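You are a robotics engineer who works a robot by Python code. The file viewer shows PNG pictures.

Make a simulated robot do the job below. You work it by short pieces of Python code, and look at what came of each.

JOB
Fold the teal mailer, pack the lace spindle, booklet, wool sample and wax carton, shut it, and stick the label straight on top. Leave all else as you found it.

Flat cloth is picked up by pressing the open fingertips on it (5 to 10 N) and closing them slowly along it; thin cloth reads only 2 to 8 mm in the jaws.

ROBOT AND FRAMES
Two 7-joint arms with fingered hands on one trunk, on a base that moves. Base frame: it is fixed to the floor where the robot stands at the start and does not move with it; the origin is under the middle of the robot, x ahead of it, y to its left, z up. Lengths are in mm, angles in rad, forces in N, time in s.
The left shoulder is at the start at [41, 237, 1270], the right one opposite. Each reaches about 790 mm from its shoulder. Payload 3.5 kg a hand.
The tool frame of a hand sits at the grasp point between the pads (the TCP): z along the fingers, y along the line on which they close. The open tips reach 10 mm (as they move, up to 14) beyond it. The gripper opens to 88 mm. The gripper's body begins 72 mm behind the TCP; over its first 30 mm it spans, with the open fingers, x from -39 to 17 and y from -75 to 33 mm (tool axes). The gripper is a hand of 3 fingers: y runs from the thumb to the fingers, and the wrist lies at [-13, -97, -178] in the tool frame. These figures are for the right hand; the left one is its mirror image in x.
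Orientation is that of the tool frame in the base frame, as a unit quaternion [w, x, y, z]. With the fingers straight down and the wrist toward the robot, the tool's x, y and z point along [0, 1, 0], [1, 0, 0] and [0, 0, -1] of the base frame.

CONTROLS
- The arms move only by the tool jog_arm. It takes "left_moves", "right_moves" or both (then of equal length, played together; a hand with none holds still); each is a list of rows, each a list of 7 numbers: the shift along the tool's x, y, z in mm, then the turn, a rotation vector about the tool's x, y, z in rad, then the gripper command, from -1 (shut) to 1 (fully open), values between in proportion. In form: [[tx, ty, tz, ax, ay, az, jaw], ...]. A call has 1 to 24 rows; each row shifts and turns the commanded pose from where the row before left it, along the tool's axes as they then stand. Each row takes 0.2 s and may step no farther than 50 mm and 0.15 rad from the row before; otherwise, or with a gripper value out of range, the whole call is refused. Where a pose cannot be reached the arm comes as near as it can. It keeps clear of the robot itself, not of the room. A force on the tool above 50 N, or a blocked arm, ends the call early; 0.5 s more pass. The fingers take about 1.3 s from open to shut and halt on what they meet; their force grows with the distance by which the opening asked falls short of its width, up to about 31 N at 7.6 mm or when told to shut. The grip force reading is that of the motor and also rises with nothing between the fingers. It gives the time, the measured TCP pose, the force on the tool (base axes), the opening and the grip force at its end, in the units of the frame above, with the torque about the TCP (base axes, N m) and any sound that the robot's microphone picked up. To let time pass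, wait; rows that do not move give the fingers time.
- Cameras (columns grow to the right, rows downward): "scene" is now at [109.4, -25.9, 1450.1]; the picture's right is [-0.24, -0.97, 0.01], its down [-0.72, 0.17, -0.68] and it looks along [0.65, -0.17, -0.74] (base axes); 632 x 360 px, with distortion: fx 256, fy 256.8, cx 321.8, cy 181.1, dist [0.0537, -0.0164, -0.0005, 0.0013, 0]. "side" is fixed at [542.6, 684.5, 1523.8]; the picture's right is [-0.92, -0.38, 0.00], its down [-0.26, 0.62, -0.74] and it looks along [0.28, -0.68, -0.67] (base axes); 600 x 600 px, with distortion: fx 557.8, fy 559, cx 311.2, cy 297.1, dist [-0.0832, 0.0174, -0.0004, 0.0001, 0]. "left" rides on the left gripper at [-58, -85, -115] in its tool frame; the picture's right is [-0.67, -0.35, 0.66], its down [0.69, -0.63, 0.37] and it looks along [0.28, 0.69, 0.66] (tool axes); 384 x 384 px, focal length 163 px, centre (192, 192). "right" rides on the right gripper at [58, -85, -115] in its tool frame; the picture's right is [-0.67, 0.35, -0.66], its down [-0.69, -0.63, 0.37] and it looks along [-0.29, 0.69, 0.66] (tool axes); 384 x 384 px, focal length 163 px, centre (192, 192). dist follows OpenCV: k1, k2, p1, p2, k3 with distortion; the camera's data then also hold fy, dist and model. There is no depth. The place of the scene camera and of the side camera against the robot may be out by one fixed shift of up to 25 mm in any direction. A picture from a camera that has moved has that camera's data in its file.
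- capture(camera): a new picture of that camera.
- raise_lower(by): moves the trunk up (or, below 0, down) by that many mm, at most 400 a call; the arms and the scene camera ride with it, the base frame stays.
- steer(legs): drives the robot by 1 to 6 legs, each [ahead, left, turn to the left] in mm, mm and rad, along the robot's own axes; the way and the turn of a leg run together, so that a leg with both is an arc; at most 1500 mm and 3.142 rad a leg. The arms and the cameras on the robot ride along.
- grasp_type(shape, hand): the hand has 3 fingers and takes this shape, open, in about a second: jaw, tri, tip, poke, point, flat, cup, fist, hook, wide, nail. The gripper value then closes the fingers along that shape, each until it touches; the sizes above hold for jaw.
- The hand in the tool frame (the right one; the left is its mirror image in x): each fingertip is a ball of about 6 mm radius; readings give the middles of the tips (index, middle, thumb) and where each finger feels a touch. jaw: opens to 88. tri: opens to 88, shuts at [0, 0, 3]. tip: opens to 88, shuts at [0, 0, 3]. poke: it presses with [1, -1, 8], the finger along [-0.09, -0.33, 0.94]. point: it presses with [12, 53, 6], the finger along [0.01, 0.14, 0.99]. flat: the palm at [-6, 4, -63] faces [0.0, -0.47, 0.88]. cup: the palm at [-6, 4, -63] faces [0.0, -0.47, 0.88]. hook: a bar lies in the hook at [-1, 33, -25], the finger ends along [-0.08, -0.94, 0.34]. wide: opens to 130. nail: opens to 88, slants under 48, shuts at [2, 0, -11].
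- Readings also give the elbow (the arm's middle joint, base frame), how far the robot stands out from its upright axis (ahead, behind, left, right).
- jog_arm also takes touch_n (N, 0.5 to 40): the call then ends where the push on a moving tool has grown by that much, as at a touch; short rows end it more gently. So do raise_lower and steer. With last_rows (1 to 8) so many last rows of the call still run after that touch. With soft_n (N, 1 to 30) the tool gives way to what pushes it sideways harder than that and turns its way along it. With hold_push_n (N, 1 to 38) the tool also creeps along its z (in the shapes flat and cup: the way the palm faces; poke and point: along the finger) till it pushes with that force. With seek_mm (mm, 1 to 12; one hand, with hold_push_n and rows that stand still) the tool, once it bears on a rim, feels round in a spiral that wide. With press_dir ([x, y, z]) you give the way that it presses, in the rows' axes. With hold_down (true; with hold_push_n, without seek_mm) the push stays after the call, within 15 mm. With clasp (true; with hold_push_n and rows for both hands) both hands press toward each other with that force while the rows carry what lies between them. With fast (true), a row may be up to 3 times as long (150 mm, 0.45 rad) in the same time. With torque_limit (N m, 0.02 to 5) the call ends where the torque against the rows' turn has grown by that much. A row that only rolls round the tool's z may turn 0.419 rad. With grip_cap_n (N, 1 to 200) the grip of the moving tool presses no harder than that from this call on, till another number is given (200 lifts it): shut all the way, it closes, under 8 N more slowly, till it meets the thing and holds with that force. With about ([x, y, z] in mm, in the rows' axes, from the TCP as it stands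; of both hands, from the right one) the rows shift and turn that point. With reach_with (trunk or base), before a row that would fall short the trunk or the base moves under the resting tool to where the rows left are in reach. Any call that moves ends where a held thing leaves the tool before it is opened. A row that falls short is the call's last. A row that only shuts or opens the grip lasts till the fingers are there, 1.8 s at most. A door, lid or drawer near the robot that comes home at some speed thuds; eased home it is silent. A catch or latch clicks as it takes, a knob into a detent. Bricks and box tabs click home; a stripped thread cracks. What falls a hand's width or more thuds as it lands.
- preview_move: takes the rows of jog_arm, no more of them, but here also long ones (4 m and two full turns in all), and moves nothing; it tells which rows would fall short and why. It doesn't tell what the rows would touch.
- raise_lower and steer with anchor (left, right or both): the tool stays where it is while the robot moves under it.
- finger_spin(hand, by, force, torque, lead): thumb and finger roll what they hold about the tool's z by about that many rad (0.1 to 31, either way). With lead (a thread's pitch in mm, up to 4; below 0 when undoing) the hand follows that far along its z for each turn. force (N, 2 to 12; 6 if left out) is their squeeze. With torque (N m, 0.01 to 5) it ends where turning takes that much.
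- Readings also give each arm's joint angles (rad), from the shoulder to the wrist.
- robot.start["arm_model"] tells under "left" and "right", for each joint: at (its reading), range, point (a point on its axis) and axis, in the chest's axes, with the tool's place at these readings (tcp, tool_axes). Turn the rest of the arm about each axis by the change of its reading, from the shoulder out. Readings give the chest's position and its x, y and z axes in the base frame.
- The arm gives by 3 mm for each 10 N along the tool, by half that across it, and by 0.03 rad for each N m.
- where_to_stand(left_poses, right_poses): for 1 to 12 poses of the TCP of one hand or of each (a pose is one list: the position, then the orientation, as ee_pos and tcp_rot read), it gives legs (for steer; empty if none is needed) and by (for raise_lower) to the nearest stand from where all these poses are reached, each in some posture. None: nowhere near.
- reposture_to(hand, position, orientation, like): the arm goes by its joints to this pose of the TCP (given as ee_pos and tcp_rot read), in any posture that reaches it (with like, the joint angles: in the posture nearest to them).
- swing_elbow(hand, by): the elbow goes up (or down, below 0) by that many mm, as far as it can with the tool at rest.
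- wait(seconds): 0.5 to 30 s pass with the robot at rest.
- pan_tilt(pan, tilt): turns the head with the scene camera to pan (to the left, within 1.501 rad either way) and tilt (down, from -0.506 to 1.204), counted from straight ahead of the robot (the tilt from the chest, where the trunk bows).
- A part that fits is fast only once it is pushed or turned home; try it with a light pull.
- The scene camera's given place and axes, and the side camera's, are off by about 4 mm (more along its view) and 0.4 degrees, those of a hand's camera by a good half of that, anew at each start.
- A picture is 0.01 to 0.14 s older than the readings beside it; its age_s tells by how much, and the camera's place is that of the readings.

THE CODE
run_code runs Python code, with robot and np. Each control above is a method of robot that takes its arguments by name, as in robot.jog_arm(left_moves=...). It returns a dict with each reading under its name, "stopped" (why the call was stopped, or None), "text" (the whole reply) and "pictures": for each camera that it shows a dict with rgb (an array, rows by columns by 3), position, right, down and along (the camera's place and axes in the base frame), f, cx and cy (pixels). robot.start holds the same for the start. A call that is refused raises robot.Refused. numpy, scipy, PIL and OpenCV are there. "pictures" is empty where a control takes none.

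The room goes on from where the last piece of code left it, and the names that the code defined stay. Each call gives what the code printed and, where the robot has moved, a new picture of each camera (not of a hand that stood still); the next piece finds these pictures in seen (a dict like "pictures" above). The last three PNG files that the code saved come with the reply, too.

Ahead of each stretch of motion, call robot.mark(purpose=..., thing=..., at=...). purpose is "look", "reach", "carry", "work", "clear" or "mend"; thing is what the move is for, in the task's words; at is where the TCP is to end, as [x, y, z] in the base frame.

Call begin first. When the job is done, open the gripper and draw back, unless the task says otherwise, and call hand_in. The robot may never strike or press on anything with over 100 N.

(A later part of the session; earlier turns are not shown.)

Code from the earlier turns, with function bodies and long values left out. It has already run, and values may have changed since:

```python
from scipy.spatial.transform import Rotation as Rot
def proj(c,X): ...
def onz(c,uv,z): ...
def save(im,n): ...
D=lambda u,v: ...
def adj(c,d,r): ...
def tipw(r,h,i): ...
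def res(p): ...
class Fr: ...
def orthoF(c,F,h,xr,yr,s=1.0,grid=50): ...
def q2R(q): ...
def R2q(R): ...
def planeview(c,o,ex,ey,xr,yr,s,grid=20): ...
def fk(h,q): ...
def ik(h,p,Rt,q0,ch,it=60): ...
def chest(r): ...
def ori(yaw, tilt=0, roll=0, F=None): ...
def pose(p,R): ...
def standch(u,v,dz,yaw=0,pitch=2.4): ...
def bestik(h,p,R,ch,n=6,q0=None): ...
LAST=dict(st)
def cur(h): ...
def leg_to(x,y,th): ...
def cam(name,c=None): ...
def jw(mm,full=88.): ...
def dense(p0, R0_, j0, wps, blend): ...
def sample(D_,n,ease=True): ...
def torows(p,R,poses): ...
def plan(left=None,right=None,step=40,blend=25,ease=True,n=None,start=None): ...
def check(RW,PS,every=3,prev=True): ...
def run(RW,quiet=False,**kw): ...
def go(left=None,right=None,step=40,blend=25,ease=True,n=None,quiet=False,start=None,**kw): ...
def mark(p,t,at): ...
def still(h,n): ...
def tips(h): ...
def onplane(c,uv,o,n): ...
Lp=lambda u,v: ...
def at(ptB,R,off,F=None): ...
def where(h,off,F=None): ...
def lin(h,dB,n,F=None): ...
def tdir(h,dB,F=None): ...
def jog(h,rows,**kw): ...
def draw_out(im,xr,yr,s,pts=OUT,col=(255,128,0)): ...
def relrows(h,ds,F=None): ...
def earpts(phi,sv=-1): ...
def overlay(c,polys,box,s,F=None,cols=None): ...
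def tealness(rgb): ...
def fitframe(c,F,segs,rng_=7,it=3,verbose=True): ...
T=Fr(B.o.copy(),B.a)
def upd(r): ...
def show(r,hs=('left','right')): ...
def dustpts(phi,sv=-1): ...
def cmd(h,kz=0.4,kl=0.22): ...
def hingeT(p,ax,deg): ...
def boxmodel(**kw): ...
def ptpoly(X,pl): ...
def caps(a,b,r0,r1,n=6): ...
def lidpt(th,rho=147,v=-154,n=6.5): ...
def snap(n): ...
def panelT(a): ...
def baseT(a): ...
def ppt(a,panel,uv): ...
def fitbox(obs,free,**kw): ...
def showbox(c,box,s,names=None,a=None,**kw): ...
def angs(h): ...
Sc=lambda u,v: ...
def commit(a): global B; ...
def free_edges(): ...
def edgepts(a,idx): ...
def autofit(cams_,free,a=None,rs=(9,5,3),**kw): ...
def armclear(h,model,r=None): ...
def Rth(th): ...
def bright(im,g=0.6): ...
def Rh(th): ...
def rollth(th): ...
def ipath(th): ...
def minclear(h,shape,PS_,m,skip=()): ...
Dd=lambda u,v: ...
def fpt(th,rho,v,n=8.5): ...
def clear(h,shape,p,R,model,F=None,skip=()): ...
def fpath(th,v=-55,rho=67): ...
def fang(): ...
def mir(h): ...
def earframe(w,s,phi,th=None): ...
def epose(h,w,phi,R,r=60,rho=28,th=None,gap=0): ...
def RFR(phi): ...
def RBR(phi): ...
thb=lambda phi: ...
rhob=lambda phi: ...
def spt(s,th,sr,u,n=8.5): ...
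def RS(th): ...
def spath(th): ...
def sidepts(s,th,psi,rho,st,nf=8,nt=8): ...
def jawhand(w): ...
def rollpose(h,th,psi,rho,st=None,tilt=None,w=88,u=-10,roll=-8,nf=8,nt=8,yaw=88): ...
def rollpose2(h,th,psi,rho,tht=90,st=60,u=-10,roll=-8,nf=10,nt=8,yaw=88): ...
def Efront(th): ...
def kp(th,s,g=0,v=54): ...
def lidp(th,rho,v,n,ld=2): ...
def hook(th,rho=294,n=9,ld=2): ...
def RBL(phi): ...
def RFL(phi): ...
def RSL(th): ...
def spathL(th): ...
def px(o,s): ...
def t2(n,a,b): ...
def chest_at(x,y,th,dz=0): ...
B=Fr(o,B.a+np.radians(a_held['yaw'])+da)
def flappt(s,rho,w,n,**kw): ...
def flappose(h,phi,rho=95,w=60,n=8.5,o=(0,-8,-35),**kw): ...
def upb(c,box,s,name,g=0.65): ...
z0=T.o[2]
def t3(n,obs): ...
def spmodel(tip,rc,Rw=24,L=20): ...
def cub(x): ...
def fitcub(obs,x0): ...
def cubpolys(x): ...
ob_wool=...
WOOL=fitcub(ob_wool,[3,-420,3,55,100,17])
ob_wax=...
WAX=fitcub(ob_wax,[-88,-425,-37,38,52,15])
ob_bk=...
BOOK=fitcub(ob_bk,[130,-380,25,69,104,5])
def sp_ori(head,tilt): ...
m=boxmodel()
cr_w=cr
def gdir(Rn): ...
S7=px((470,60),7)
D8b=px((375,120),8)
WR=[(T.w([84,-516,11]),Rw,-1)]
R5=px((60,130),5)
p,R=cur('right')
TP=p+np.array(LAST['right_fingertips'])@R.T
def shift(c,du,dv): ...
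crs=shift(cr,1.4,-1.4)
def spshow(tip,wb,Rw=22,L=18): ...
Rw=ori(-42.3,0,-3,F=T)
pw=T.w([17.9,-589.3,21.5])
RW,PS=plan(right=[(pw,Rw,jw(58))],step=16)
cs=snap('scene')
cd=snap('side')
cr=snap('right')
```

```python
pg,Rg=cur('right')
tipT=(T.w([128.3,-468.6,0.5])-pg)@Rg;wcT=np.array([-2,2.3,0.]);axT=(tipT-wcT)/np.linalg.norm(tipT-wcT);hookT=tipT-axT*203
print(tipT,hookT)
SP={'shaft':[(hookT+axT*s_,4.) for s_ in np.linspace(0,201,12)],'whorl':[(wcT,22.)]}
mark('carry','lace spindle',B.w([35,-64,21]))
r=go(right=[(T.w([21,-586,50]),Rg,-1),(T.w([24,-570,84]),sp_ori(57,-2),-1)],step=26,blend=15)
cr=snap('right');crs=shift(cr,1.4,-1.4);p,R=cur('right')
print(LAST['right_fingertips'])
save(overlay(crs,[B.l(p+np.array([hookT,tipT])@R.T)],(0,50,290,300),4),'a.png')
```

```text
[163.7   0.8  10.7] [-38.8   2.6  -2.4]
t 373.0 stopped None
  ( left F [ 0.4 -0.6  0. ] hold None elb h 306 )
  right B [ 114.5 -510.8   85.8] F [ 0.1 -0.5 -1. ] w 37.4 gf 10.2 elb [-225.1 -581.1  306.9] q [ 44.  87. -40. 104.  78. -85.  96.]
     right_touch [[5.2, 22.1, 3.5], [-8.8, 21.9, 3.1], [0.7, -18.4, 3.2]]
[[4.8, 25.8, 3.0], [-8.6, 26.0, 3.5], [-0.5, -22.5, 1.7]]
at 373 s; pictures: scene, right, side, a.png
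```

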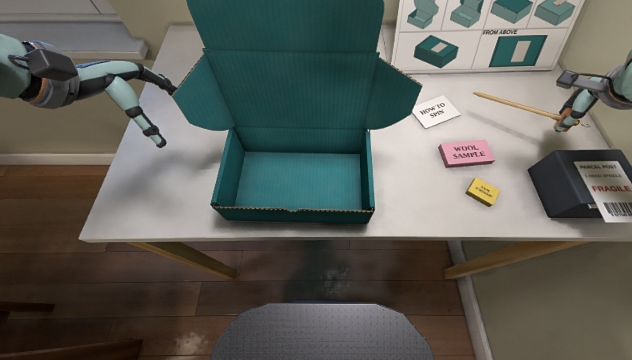

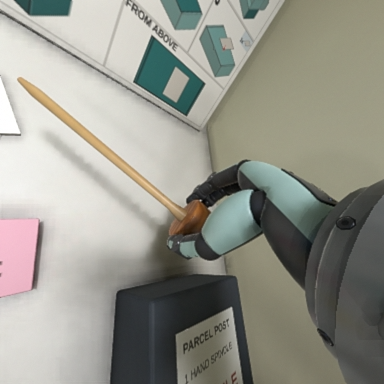

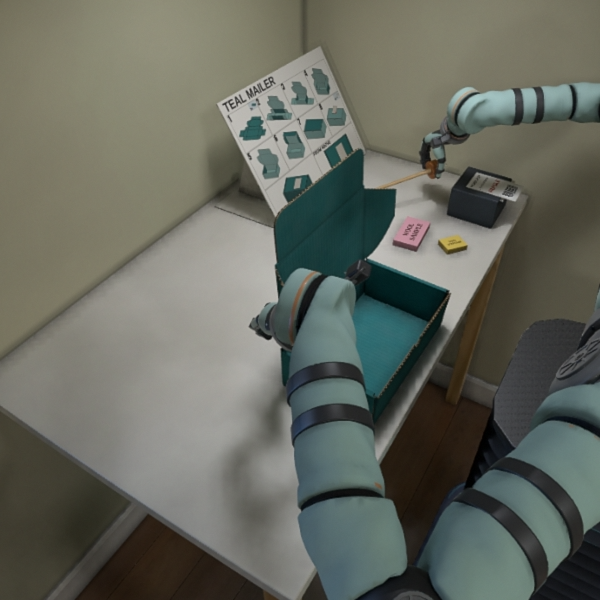

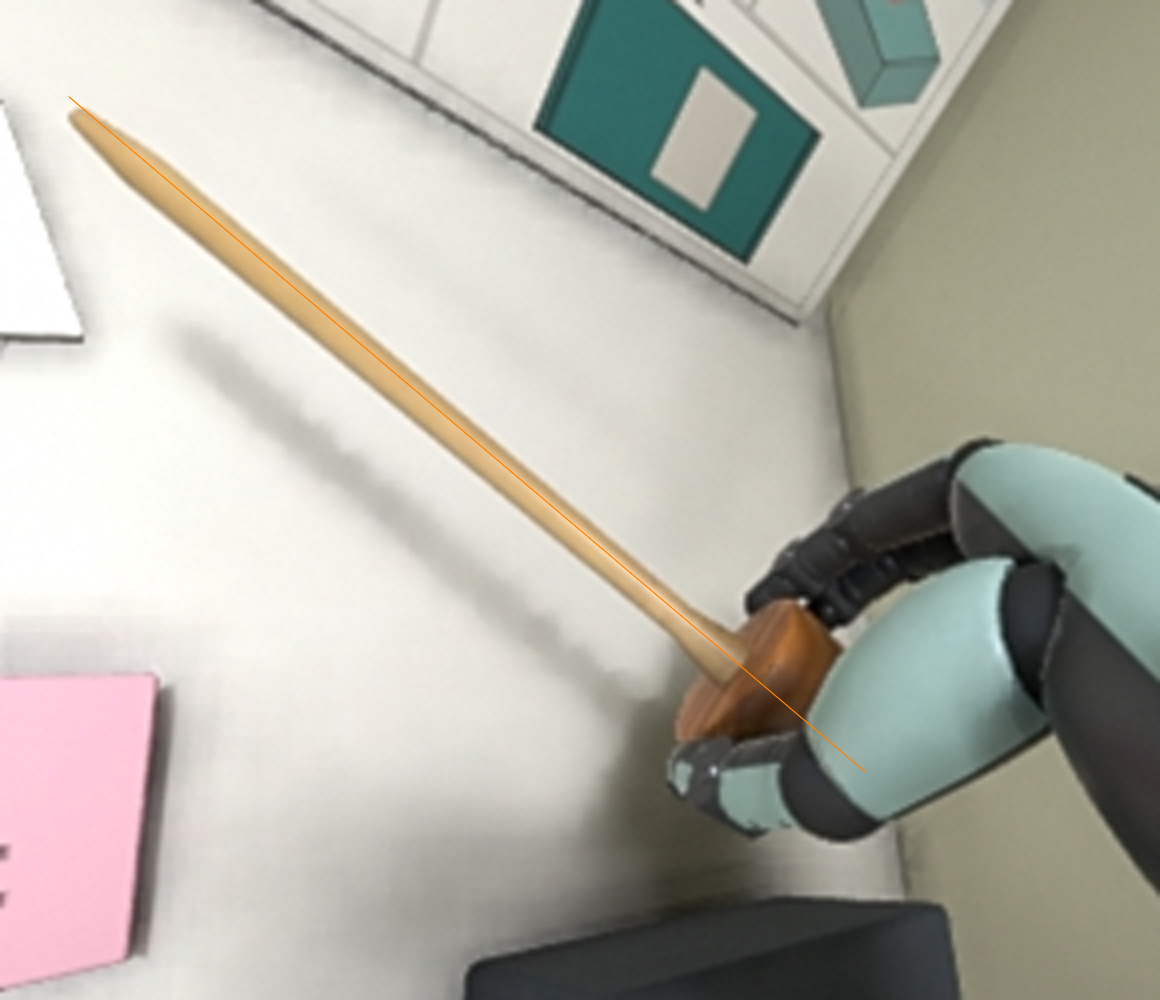

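```python
tipT=tipT+[0,0,3]
def sp_o(head,tilt,pitch=0):
    R_=sp_ori(head,tilt);hd=B.a+np.radians(head)
    return Rot.from_rotvec(np.array([np.sin(hd),-np.cos(hd),0])*np.radians(pitch)).as_matrix()@R_
Rf=sp_o(79,11,1)
WR=[(B.w([40,-430,116]),sp_o(84,-7,3),-1),(B.w([-10,-310,120]),sp_o(92,-10,3),-1),(B.w([-10,-180,120]),sp_o(92,-8,3),-1),(B.w([8,-66,120]),sp_o(88,0,3),-1),(B.w([32,-63,58]),sp_o(80,10,2),-1),(B.w([34,-63,23]),Rf,-1)]
RW,PS=plan(right=WR,step=36,blend=30)
print(len(RW['right']));check(RW,PS,every=3)
H_=dict(jawhand(40));H_.update(SP)
print(minclear('right',H_,PS['right'][1:-2],m))
H_=dict(jawhand(52));H_.update(SP);print(clear('right',H_,B.w([34,-63,21.5]),Rf,m),B.l(B.w([34,-63,21.5])+Rf@tipT),B.l(B.w([34,-63,21.5])+Rf@hookT))
```

```text
20
right 2 tcp [  74.2 -467.1  102.1] err 0 q [ 39.  95. -37. 115.  83. -76.  86.] elb [-249.2 -588.5  340.9] wr [  -4.9 -447.   288. ]
right 5 tcp [  28.4 -402.   116.9] err 0 q [ 38.  99. -34. 128.  88. -72.  80.] elb [-261.2 -589.   362.8] wr [ -44.8 -408.7  306.1]
right 8 tcp [  -7.8 -305.9  119.8] err 0 q [ 50.  85. -39. 139.  92. -95.  99.] elb [-206.7 -574.   315.4] wr [ -73.2 -319.6  311.4]
right 11 tcp [  -9.9 -202.9  120. ] err 0 q [  68.   63.  -54.  139.   96. -117.  125.] elb [-109.5 -501.3  278.4] wr [ -79.9 -217.3  310. ]
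right 14 tcp [   2.6 -100.4  120. ] err 0 q [  82.   43.  -67.  129.   95. -129.  147.] elb [ -44.4 -394.7  280. ] wr [ -87.2 -111.4  301.7]
right 17 tcp [ 29.3 -63.4  59.7] err 0 q [  81.   30.  -80.  118.   81. -136.  161.] elb [ -37.8 -334.9  244.3] wr [-94.1 -54.2 220.5]
right 19 tcp [ 34. -63.  23.] err 0 q [  78.   27.  -84.  113.   74. -134.  162.] elb [ -44.1 -326.5  221.5] wr [-94.3 -46.7 179.4]
every row is in reach
right fingertips at the last pose, as now bent (base frame): [[756.0, -36.0, 828.0], [751.0, -49.0, 829.0], [709.0, -23.0, 820.0]]
{'palm': '20 dustR', 'wrist': '53 front', 'cam': '59 front', 'index': '12 lid', 'middle': '10 dustR', 'thumb': '30 innR', 'shaft': '19 back', 'whorl': '14 sideR'}
{'palm': '27 lid', 'wrist': '20 front', 'cam': '19 front', 'index': '4 back', 'middle': '5 back', 'thumb': '6 base', 'shaft': '2 base', 'whorl': '-1 base'} [67.9 96.8  3.5] [  28.8 -101.4   25.5]
at 373 s; pictures: scene, side
```

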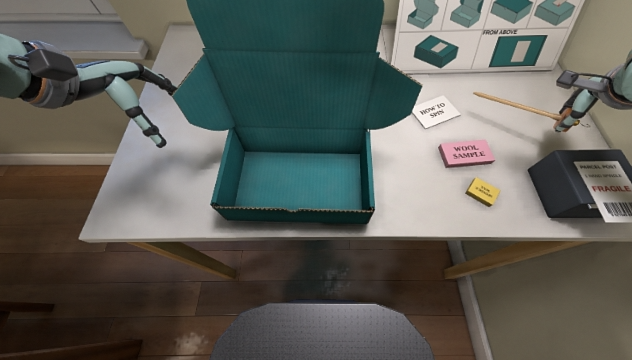

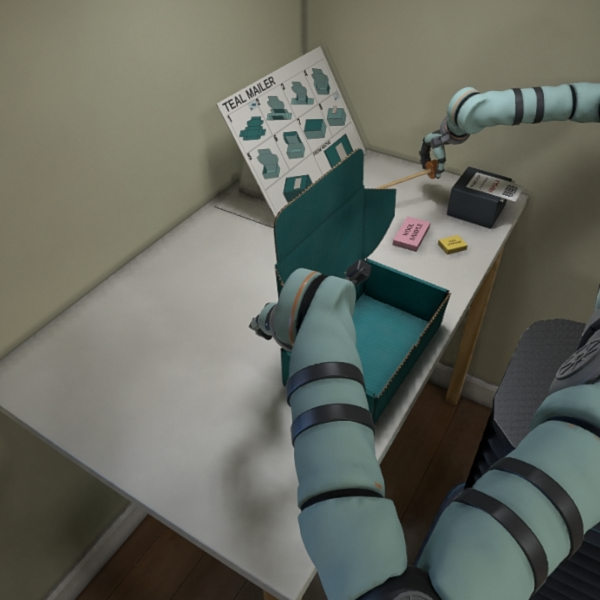

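```python
WR=[(B.w([38,-430,116]),sp_o(84,-7,3),-1),(B.w([-14,-310,120]),sp_o(92,-11,3),-1),(B.w([-14,-180,120]),sp_o(92,-8,3),-1),(B.w([6,-66,120]),sp_o(88,0,3),-1),(B.w([31,-63,58]),sp_o(80,10,2),-1),(B.w([33,-63,27]),Rf,-1)]
r=go(right=WR,step=36,blend=30)
cr=snap('right');cs=snap('scene');cl=snap('left');p,R=cur('right')
print(LAST['right_fingertips'])
save(overlay(shift(cr,1.4,-1.4),[B.l(p+np.array([hookT,tipT])@R.T)],(0,30,290,300),4),'a.png');upb(cl,(180,120,384,340),5,'b.png')
```

```text
t 378.0 stopped None
  ( left F [ 0.9 -0.2 -0.4] hold None elb h 306 )
  right B [ 29.9 -63.2  27.8] F [ 0.   0.8 -0.5] w 36.7 gf 10.5 elb [ -43.7 -326.8  232.2] q [  80.   28.  -85.  116.   76. -135.  164.]
     right_touch [[4.4, 22.8, 3.1], [-9.1, 23.5, 2.7], [0.2, -19.0, 2.6]]
[[4.8, 25.8, 3.0], [-8.6, 26.0, 3.5], [-0.5, -22.5, 1.7]]
at 378 s; pictures: scene, right, side, a.png, b.png
```

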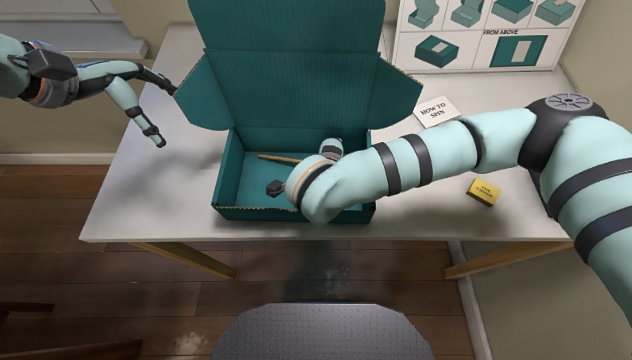

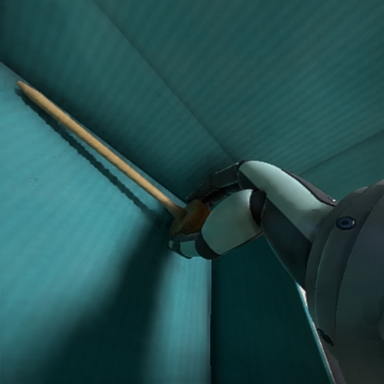

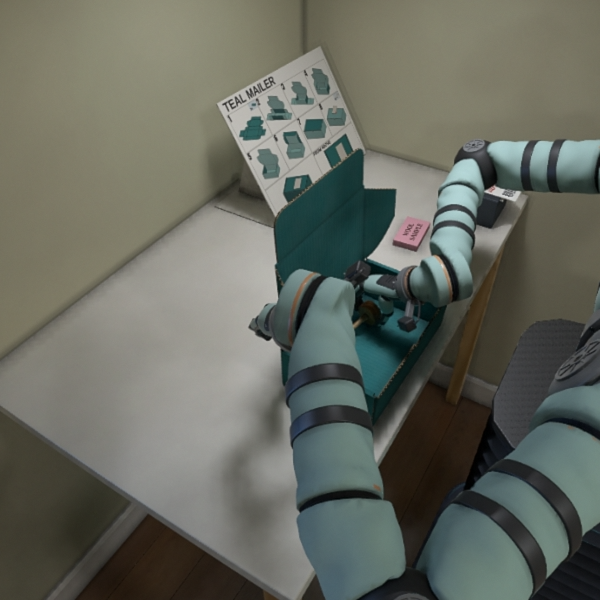

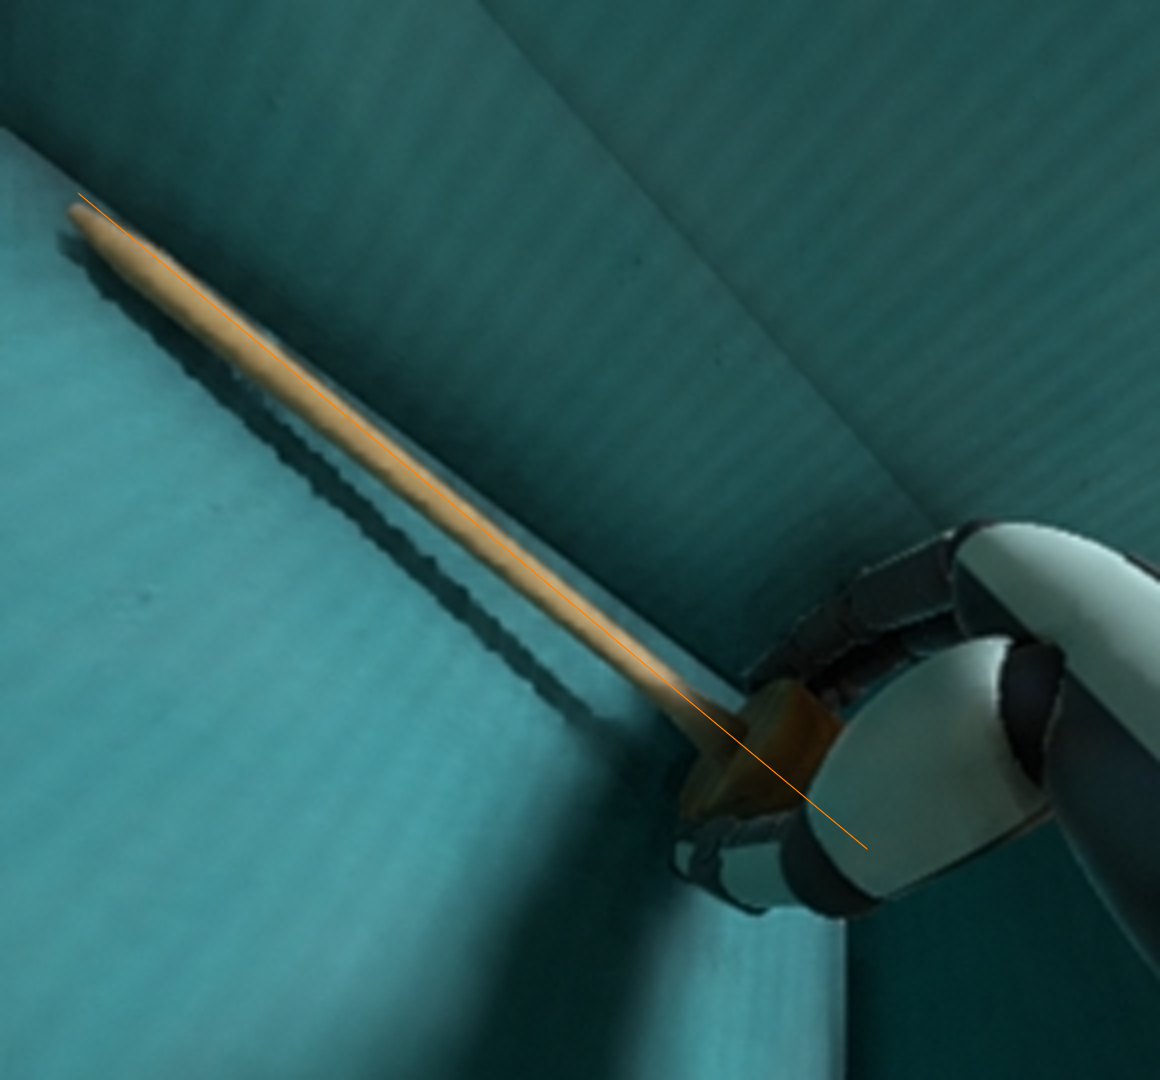

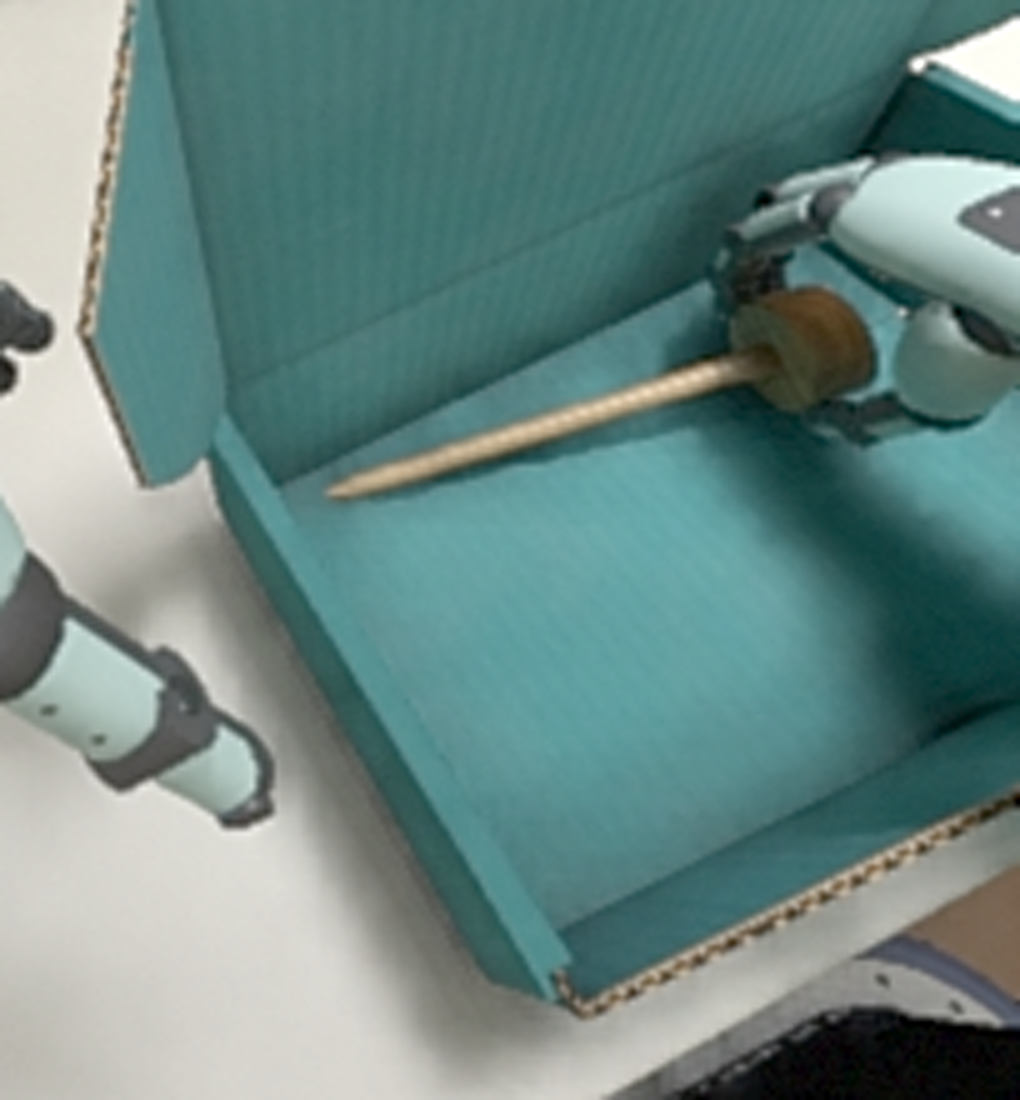

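```python
R4=px((0,80),4);crw=shift(cr_w,0.7,-1.0)
BOOK=fitcub(ob_bk+[(crw,(-1,1,1),R4(62,218)),(crw,(-1,1,0),R4(63,224)),(crw,(-1,-1,1),R4(423,201)),(crw,(-1,-1,0),R4(419,207)),(crw,(1,-1,1),R4(345,35))],BOOK)
WOOL=fitcub(ob_wool+[(crw,(1,1,1),R4(125,385)),(crw,(1,-1,1),R4(513,401)),(crw,(-1,-1,1),R4(524,549)),(crw,(-1,1,1),R4(123,594))],WOOL)
WAX=fitcub(ob_wax+[(crw,(1,1,1),R4(349,691)),(crw,(1,-1,1),R4(494,776)),(crw,(-1,1,1),R4(229,832))],WAX)
r=go(right=[(B.w([32.5,-63,22.3]),Rf,-1)],step=4,quiet=True)
mark('clear','lace spindle',B.w([6,-66,112]))
r=jog('right',[[0,0,0,0,0,0,jw(44)],[0,0,0,0,0,0,jw(51)]])
Rb=ori(BOOK[2],2,-3,F=T);pb=T.w([BOOK[0],BOOK[1],42])
WR=[(B.w([30,-63,62]),sp_o(80,9,2),jw(51)),(B.w([2,-68,114]),ori(2,0,0),jw(48)),(B.w([-16,-185,114]),ori(8,-6,0),jw(44)),(B.w([0,-275,108]),ori(18,-5,0),jw(52)),(pb,Rb,jw(84))]
RW,PS=plan(right=WR,step=45,blend=30)
print(len(RW['right']),minclear('right',jawhand(50),PS['right'][1:],m))
```

```text
[ 130.2 -383.3   23.7   71.2   97.9    2.7] [1.2 1.2 1.7 1.5 1.  1.1 2.2 1.9 0.2 1.5 0.7 0.3 0.6 0.8 2.5 2.7 1.7 2.3 2.8]
[   4.8 -423.5    5.1   53.9   99.4   12.4] [1.  1.6 1.4 1.5 1.1 1.2 0.6 0.5 0.3 0.4 0.5 0.5 0.4 2.4 1.8 1.9 3.5]
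[ -87.6 -432.5  -38.9   38.    48.9   12.9] [1.  1.1 0.6 1.2 0.8 0.6 1.  0.3 0.4 0.9 0.4 0.2 1.7 1.3 1.7]
t 380.3 stopped None
  ( left F [ 0.1  0.5 -0.1] hold None elb h 306 )
  right B [ 31.5 -62.1  22. ] F [ 0.2  0.1 -0.6] w 50.0 gf 0.0 elb [ -43.1 -323.5  228.8] q [  80.   27.  -85.  114.   76. -134.  164.]
     right_mean force [-0.02, 0.07, 0.28]
14 {'palm': '23 dustR', 'wrist': '72 front', 'cam': '68 dustR', 'index': '16 lid', 'middle': '11 dustR', 'thumb': '25 sideR'}
at 380 s; pictures: scene, right, side
```

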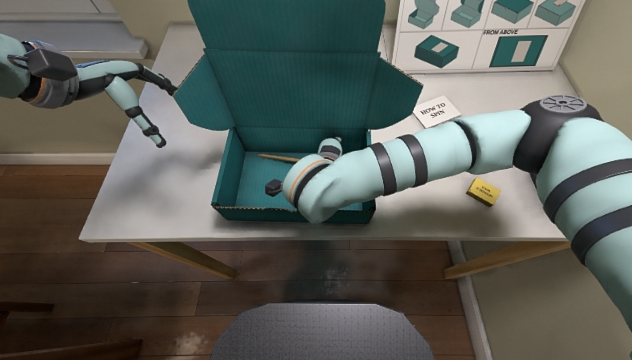

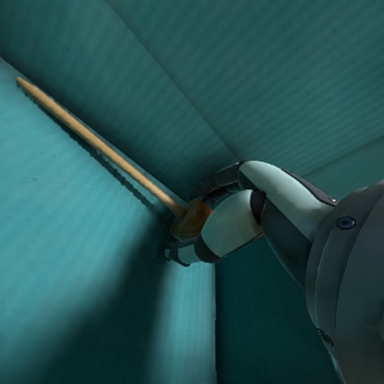

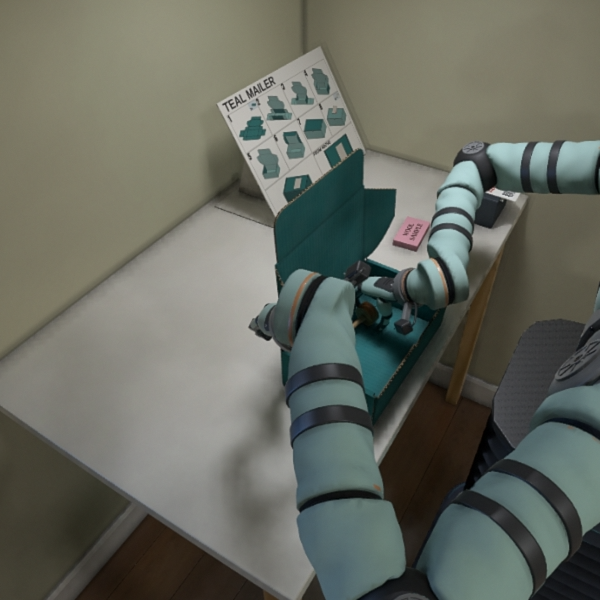

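```python
Rb=ori(24.2,2,-3,F=T);pb=T.w([130.5,-382,36])
WR[-1]=(pb,Rb,jw(85))
mark('reach','booklet',T.w([130.5,-382,5]))
r=go(right=WR,step=45,blend=30)
cr=snap('right');cs=snap('scene');cl=snap('left');p,R=cur('right')
print(LAST['right_fingertips'],T.l(p))
TP=p+np.array(LAST['right_fingertips'])@R.T
print(((proj(cr,TP)-[60,130]+.5)*6).round())
upb(cr,(60,130,260,330),6,'a.png',1.3)
```

```text
t 384.1 stopped None
  ( left F [ 0.7  0.3 -0.2] hold None elb h 306 )
  right B [ 213.3 -316.2   37.5] F [-0.3 -0.3 -0.4] w 82.5 gf 0.1 elb [-129.7 -505.3  225.6] q [ 56.  59. -45.  86.  79. -60.  27.]
[[4.8, 48.4, 2.9], [-9.1, 48.5, 4.4], [0.2, -49.7, 1.6]] [ 132.5 -381.8   37.5]
[[820. 356.]
 [862. 407.]
 [585. 879.]]
at 384 s; pictures: scene, right, side, a.png
```

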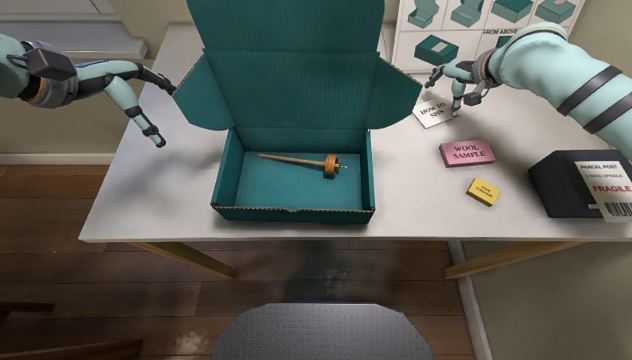

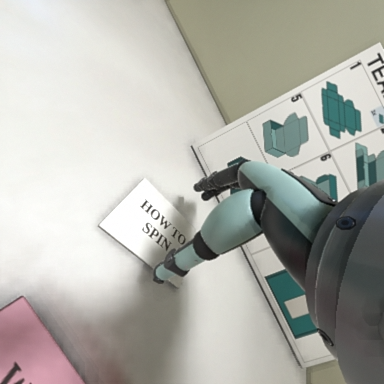

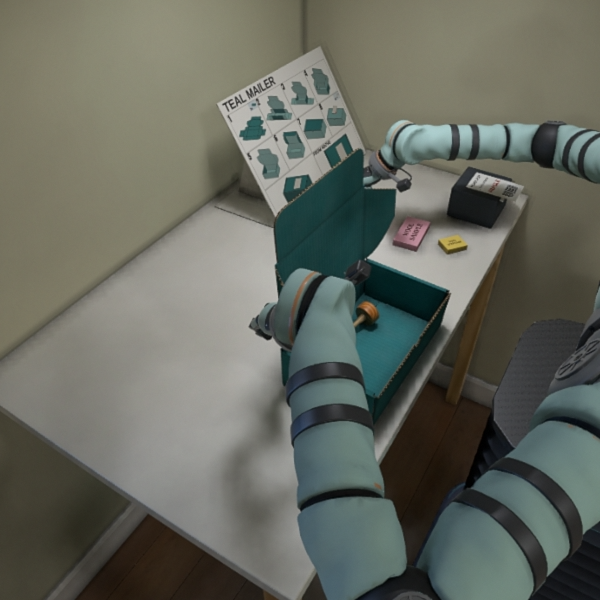

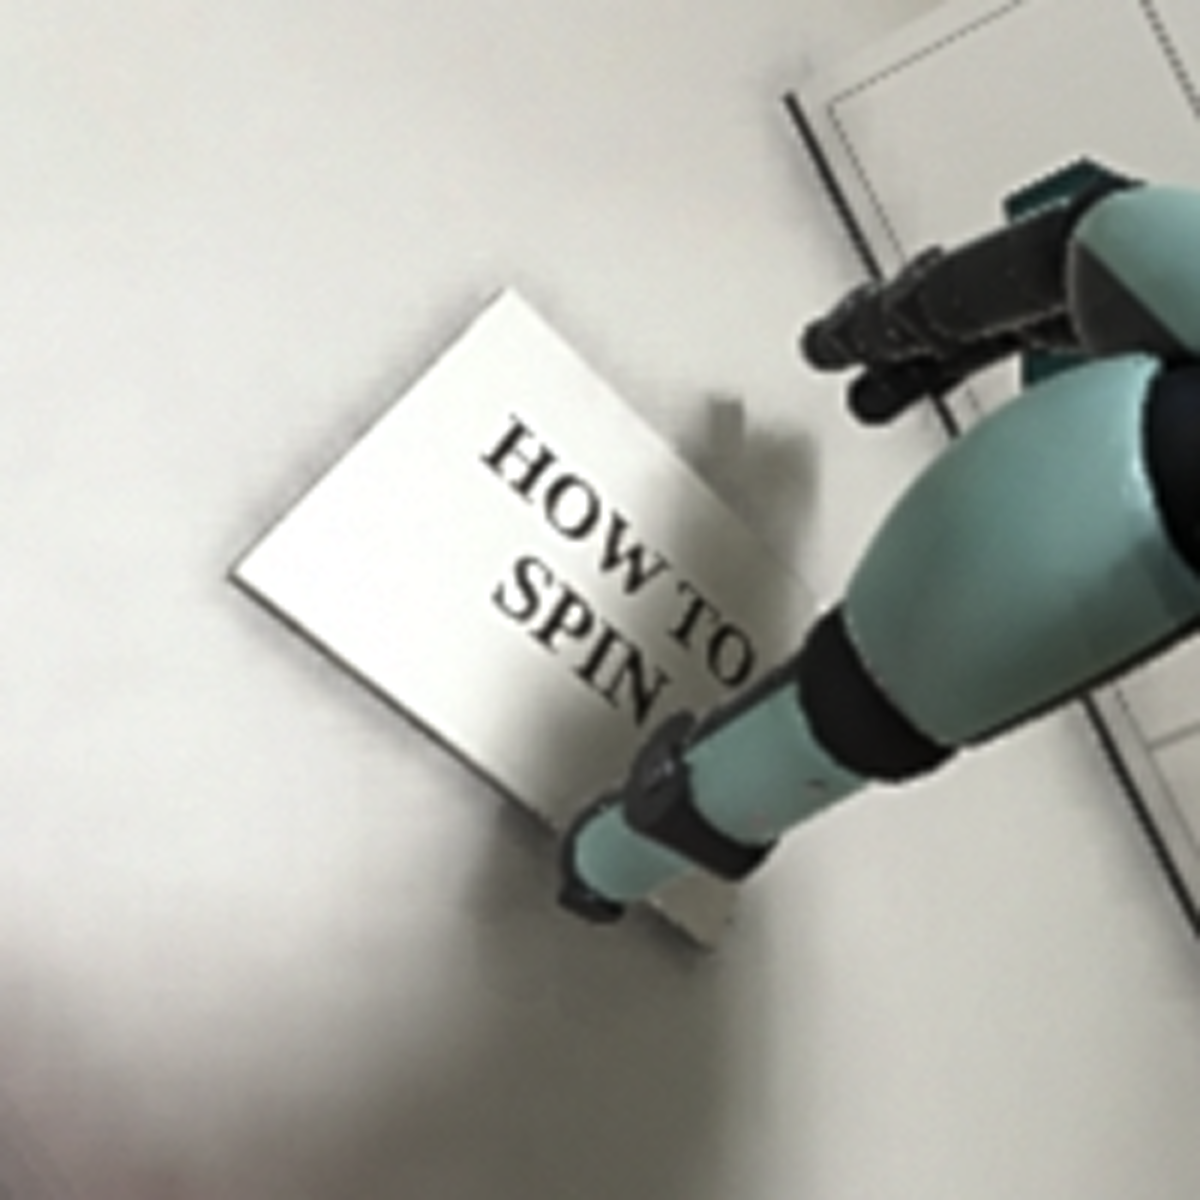

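```python
R6b=px((60,130),6)
for du,dv in ((0,0),(1.6,-1.8)):
    c_=shift(cr,du,dv)
    x=fitcub([(c_,(1,1,1),R6b(510,288)),(c_,(-1,1,1),R6b(235,568)),(c_,(-1,1,0),R6b(225,576)),(c_,(-1,-1,1),R6b(713,947)),(c_,(-1,-1,0),R6b(703,952))],BOOK)
    for q in ((510,288),(235,568),(713,947),(815,600)):
        print((onz(c_,R6b(*q),z0+2)[0]-p)@ori(24.2,0,0,F=T))
upb(cr,(90,205,150,265),16,'a.png',1.0)
```

```text
[ 132.  -380.2   23.8   69.5   99.4    3.2] [0.1 0.3 0.3 0.5 0.5]
[51.1 34.6 35.5]
[ 51.7 -34.3  35.5]
[-46.8 -34.9  35.5]
[-40.1  33.9  35.5]
[ 129.3 -381.    23.6   68.    98.3    3.2] [0.  0.3 0.3 0.5 0.5]
[51.  31.2 35.5]
[ 51.7 -36.2  35.5]
[-45.7 -37.2  35.5]
[-38.8  29.9  35.5]
at 384 s; pictures: a.png
```

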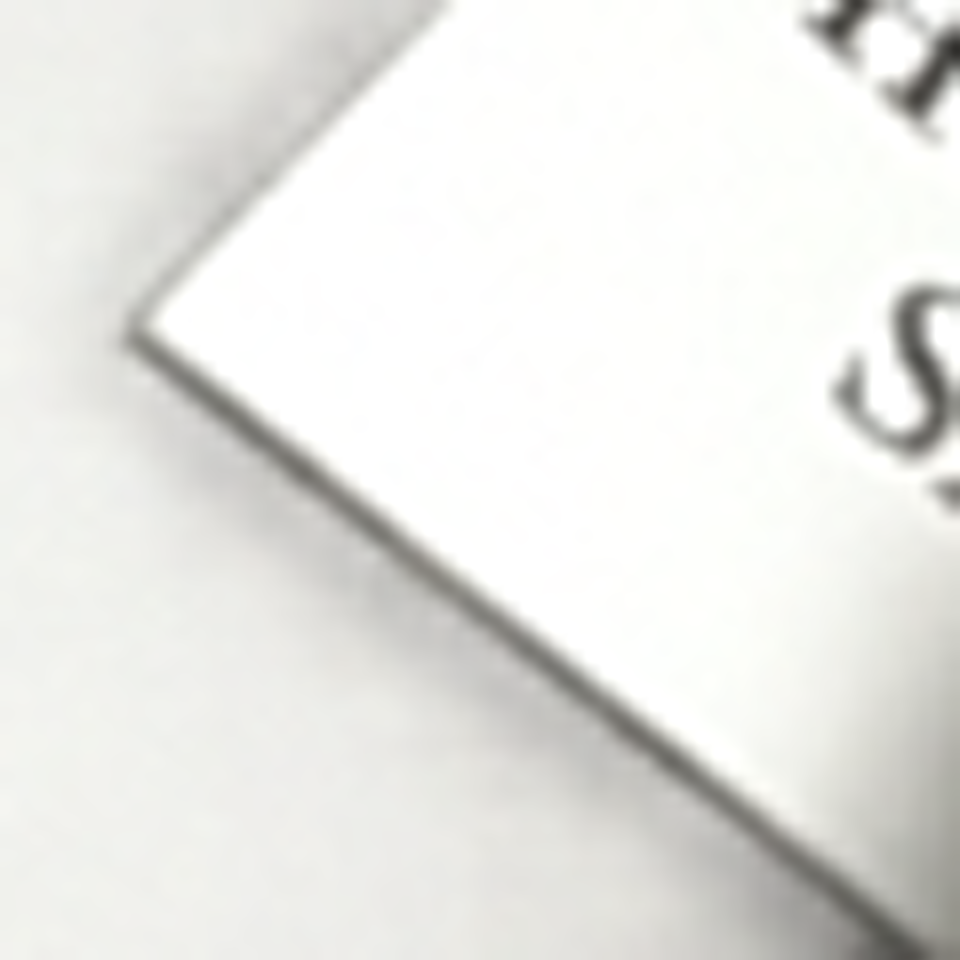

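```python
Rb=ori(23.7,1.7,-4.5,F=T);pb=T.w([129.8,-379.8,7])
mark('reach','booklet',T.w([129.8,-379.8,5]))
r=go(right=[(pb,Rb,jw(82))],step=12,quiet=True)
dn=tdir('right',[0,0,-1])
r=jog('right',still('right',4),hold_push_n=4,press_dir=dn)
print(T.l(cur('right')[0]),LAST['right_fingertips'])
r=jog('right',[[0,0,0,0,0,0,-1.0]]*2,hold_push_n=4,grip_cap_n=6,press_dir=dn)
print(T.l(cur('right')[0]),LAST['right_fingertips'])
cr=snap('right');upb(cr,(60,130,260,330),6,'a.png',1.0)
```

```text
t 386.3 stopped None
  ( left F [ 0.9  0.1 -0.3] hold None elb h 306 )
  right B [ 211.9 -313.4    6.2] F [-0.  -0.3  4.6] w 79.3 gf 0.1 elb [-135.1 -499.7  208.8] q [ 54.  57. -46.  85.  74. -57.  26.]
     right_mean force [0.34, 0.25, 2.88]
     right_touch [None, None, [0.9, -50.2, 6.7]]
[ 131.3 -379.     6.2] [[4.8, 46.3, 4.1], [-8.3, 46.9, 3.9], [0.0, -48.1, 1.5]]
t 387.2 stopped None
  ( left F [-0.8  0.   0.1] hold None elb h 307 )
  right B [ 210.  -313.2    7.3] F [-1.4 -1.4  5.7] w 64.9 gf 0.1 elb [-135.1 -499.7  208.8] q [ 54.  57. -46.  85.  74. -58.  27.]
     right_mean force [-1.39, -0.82, 5.73]
     right_touch [[6.8, 35.0, 7.1], None, [1.1, -48.5, 6.9]]
[ 129.3 -378.7    7.3] [[4.9, 35.4, 3.2], [-9.3, 36.5, 2.6], [-0.5, -43.6, 1.9]]
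at 387 s; pictures: scene, right, side, a.png
```

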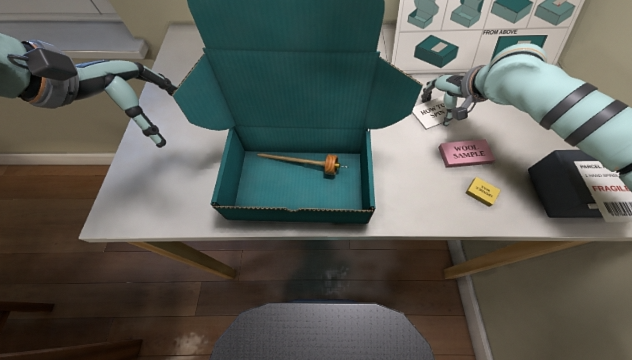

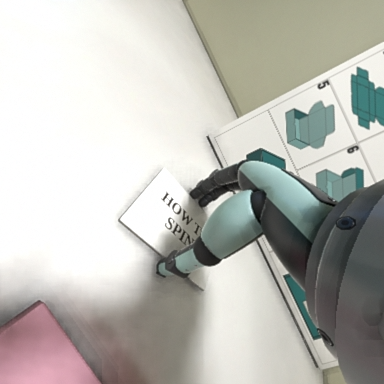

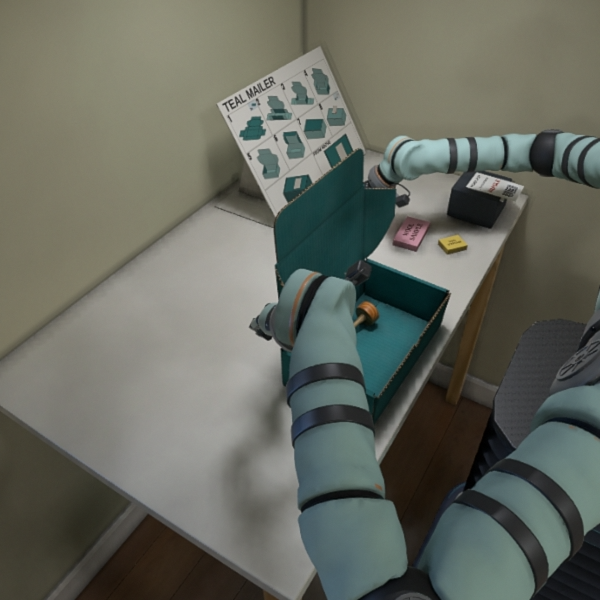

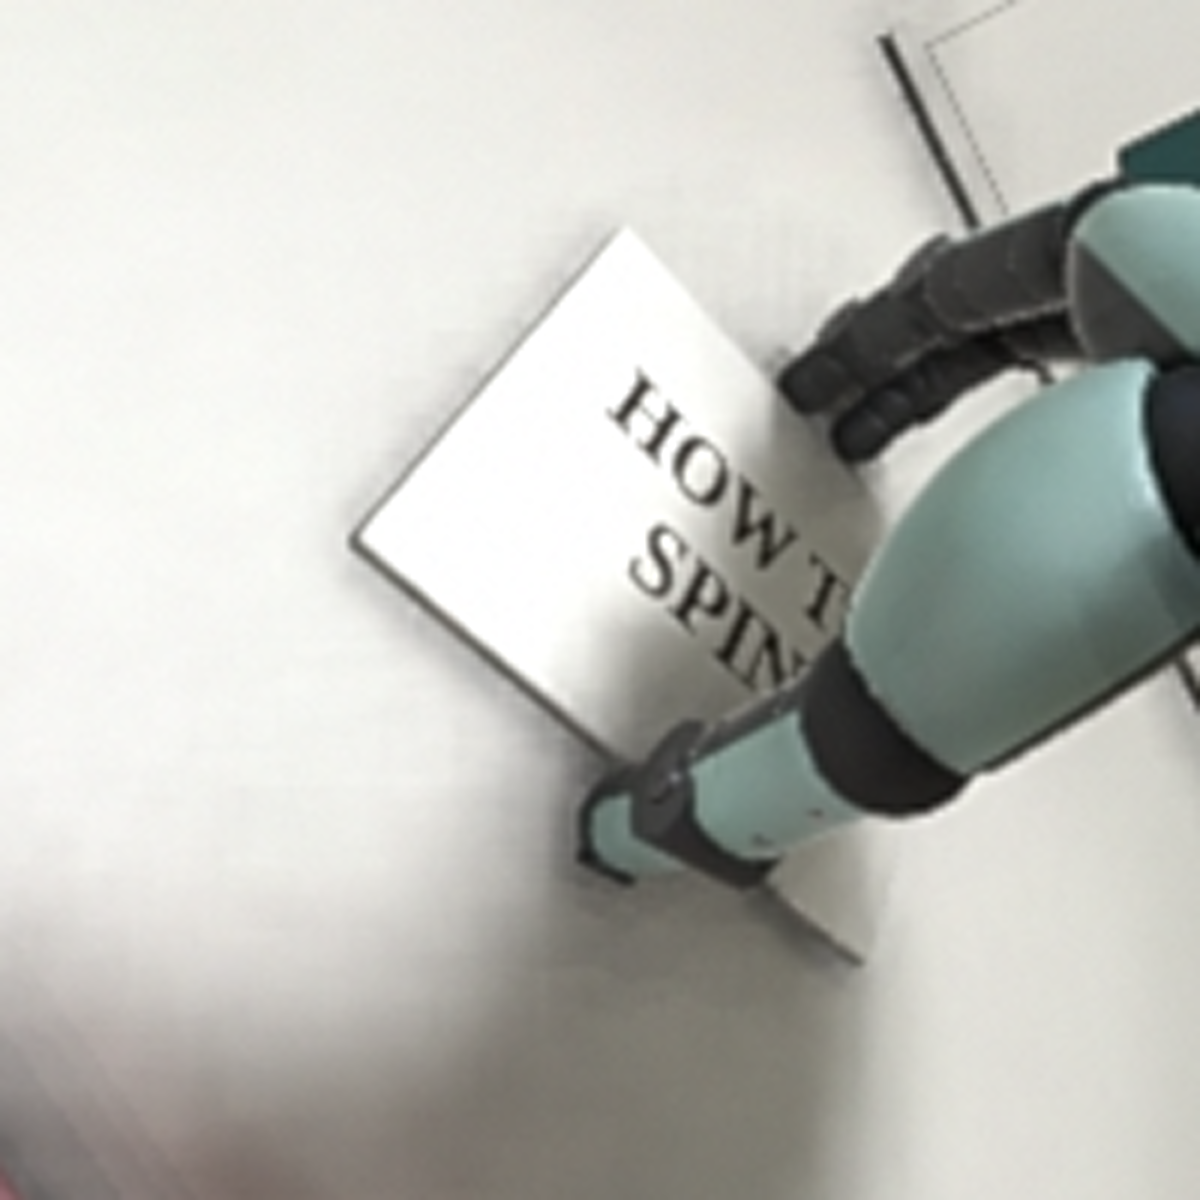

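```python
p,R=cur('right');print(angs('right'),LAST['right_touch'])
for t_ in LAST['right_touch']:
    if t_: print('touch',T.l(p+R@np.array(t_)).round(2))
for t_ in LAST['right_fingertips']: print('tip',T.l(p+R@np.array(t_)).round(2))
for du,dv in ((0,0),(1.6,-1.8)):
    c_=shift(cr,du,dv)
    for q in ((626,224),(357,537),(864,960),(875,492)):
        print((onz(c_,R6b(*q),z0+1.5)[0]-p)@R)
upb(cr,(175,165,235,220),18,'a.png',0.6);upb(cr,(140,240,200,295),18,'b.png',0.6)
```

```text
[26.4 -4.2  1.5] [[6.8, 35.0, 7.1], None, [1.1, -48.5, 6.9]]
touch [ 158.9 -358.7    0.6]
touch [  84.9 -397.7   -0.9]
tip [ 159.8 -360.     4.6]
tip [ 166.5 -372.5    6.3]
tip [  89.8 -396.9    4.3]
[48.9 34.   3.1]
[ 48.1 -35.9   1.3]
[-49.9 -34.8   8.6]
[-20.   36.4   8.2]
[48.9 30.5  3. ]
[ 48.1 -37.6   1.3]
[-48.6 -37.    8.4]
[-18.8  32.4   8. ]
at 387 s; pictures: a.png, b.png
```

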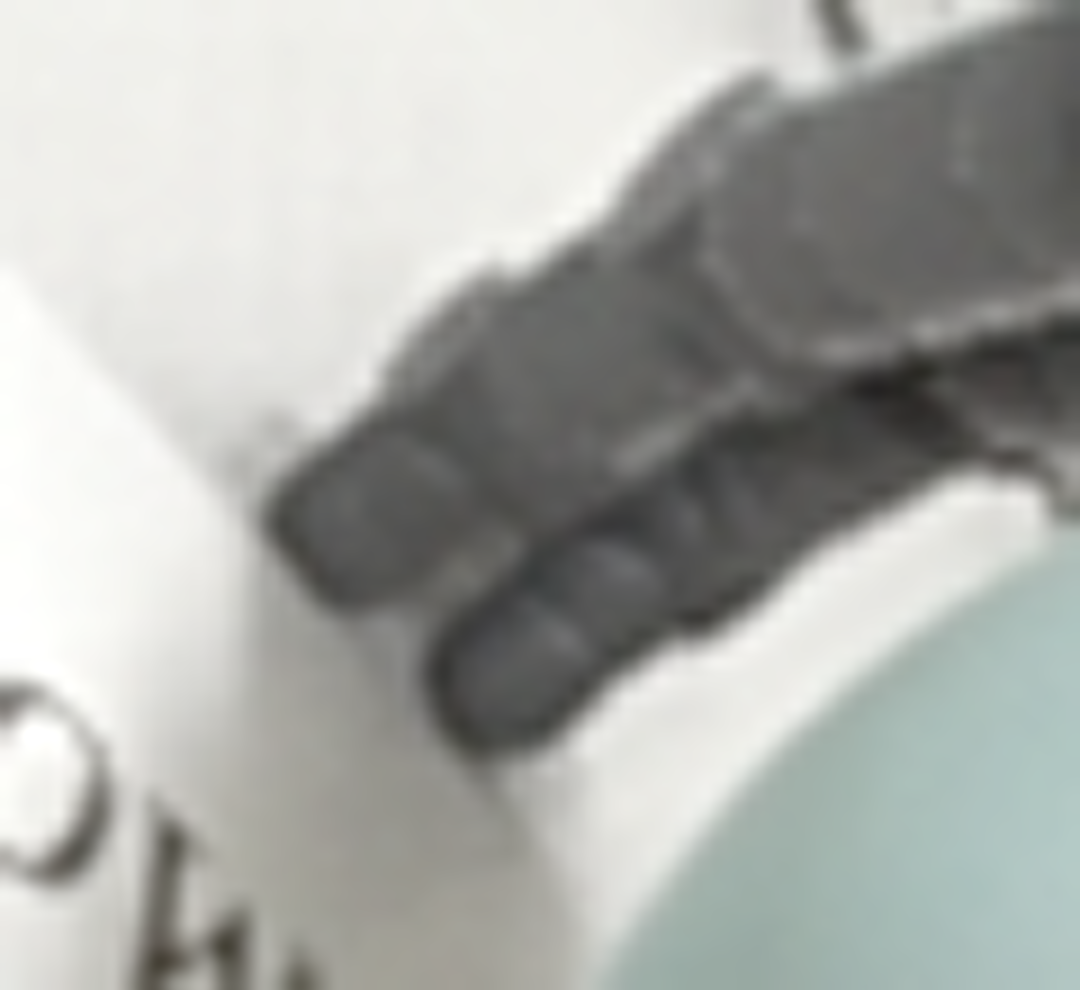

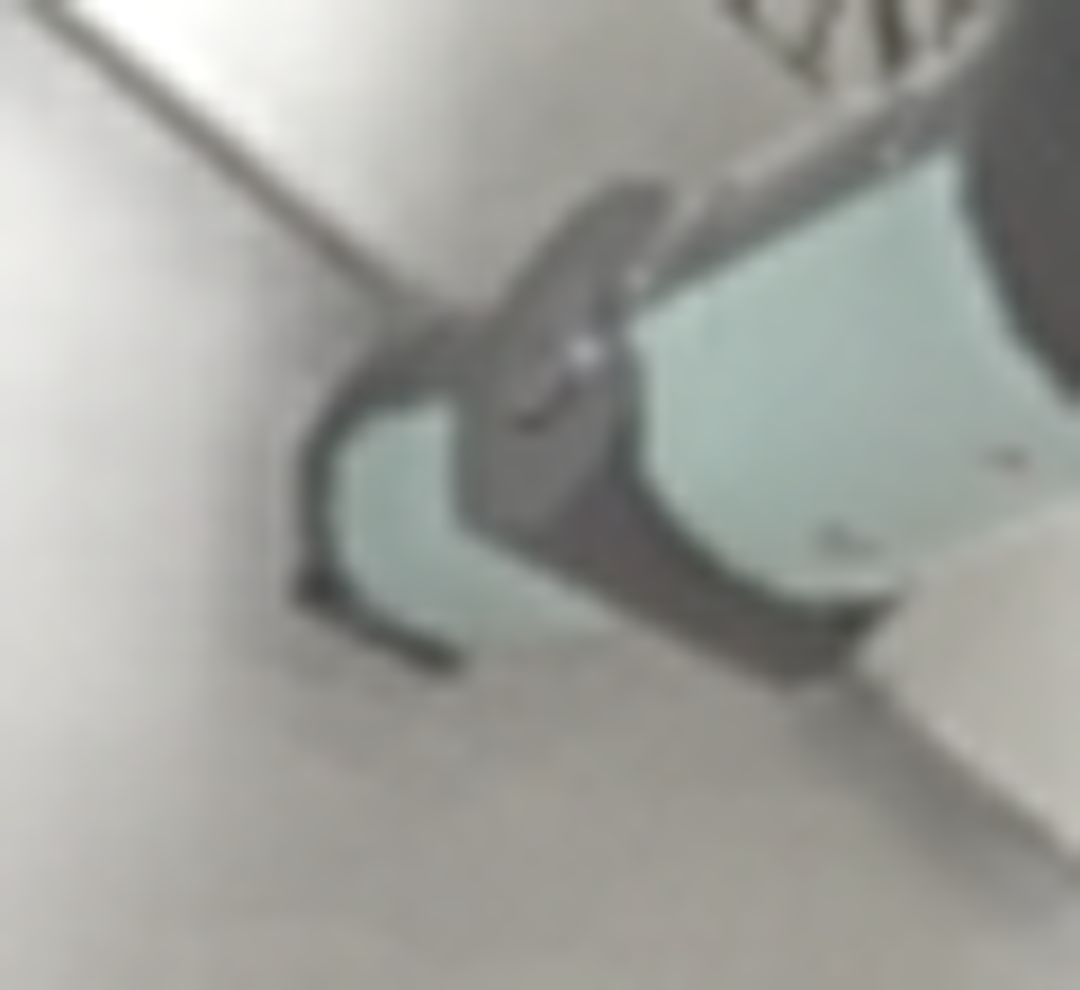

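```python
r=jog('right',[[0,0,0,0,0,0,-1.0]]*4,hold_push_n=4,grip_cap_n=6,press_dir=dn)
p,R=cur('right');print(angs('right'),T.l(p),LAST['right_fingertips'])
for t_ in LAST['right_touch']:
    if t_: print('touch',T.l(p+R@np.array(t_)).round(2))
for t_ in LAST['right_fingertips']: print('tip',T.l(p+R@np.array(t_)).round(2))
cr=snap('right');upb(cr,(100,150,240,300),8,'a.png',0.8)
```

```text
t 388.4 stopped None
  ( left F [-0.3 -0.2  0.3] hold None elb h 306 )
  right B [ 210.7 -313.4    5.9] F [ 0.1 -0.6  3.8] w 64.3 gf 4.9 elb [-131.8 -499.5  210.7] q [ 53.  57. -46.  85.  73. -58.  27.]
     right_mean force [-0.85, -0.21, 4.85]
     right_touch [[5.8, 31.9, 5.0], [-9.5, 30.8, 5.7], [0.4, -41.8, 4.4]]
[26.2 -4.3  1.7] [ 130.  -378.9    5.9] [[5.6, 35.0, 2.5], [-9.1, 35.0, 3.3], [-0.4, -42.6, 1.8]]
touch [ 157.2 -361.     1.4]
touch [ 162.3 -375.5    1.8]
touch [  91.9 -395.6    0.2]
tip [ 160.  -359.8    4. ]
tip [ 165.9 -373.3    4.3]
tip [  91.3 -396.5    2.8]
at 388 s; pictures: scene, side, a.png
```

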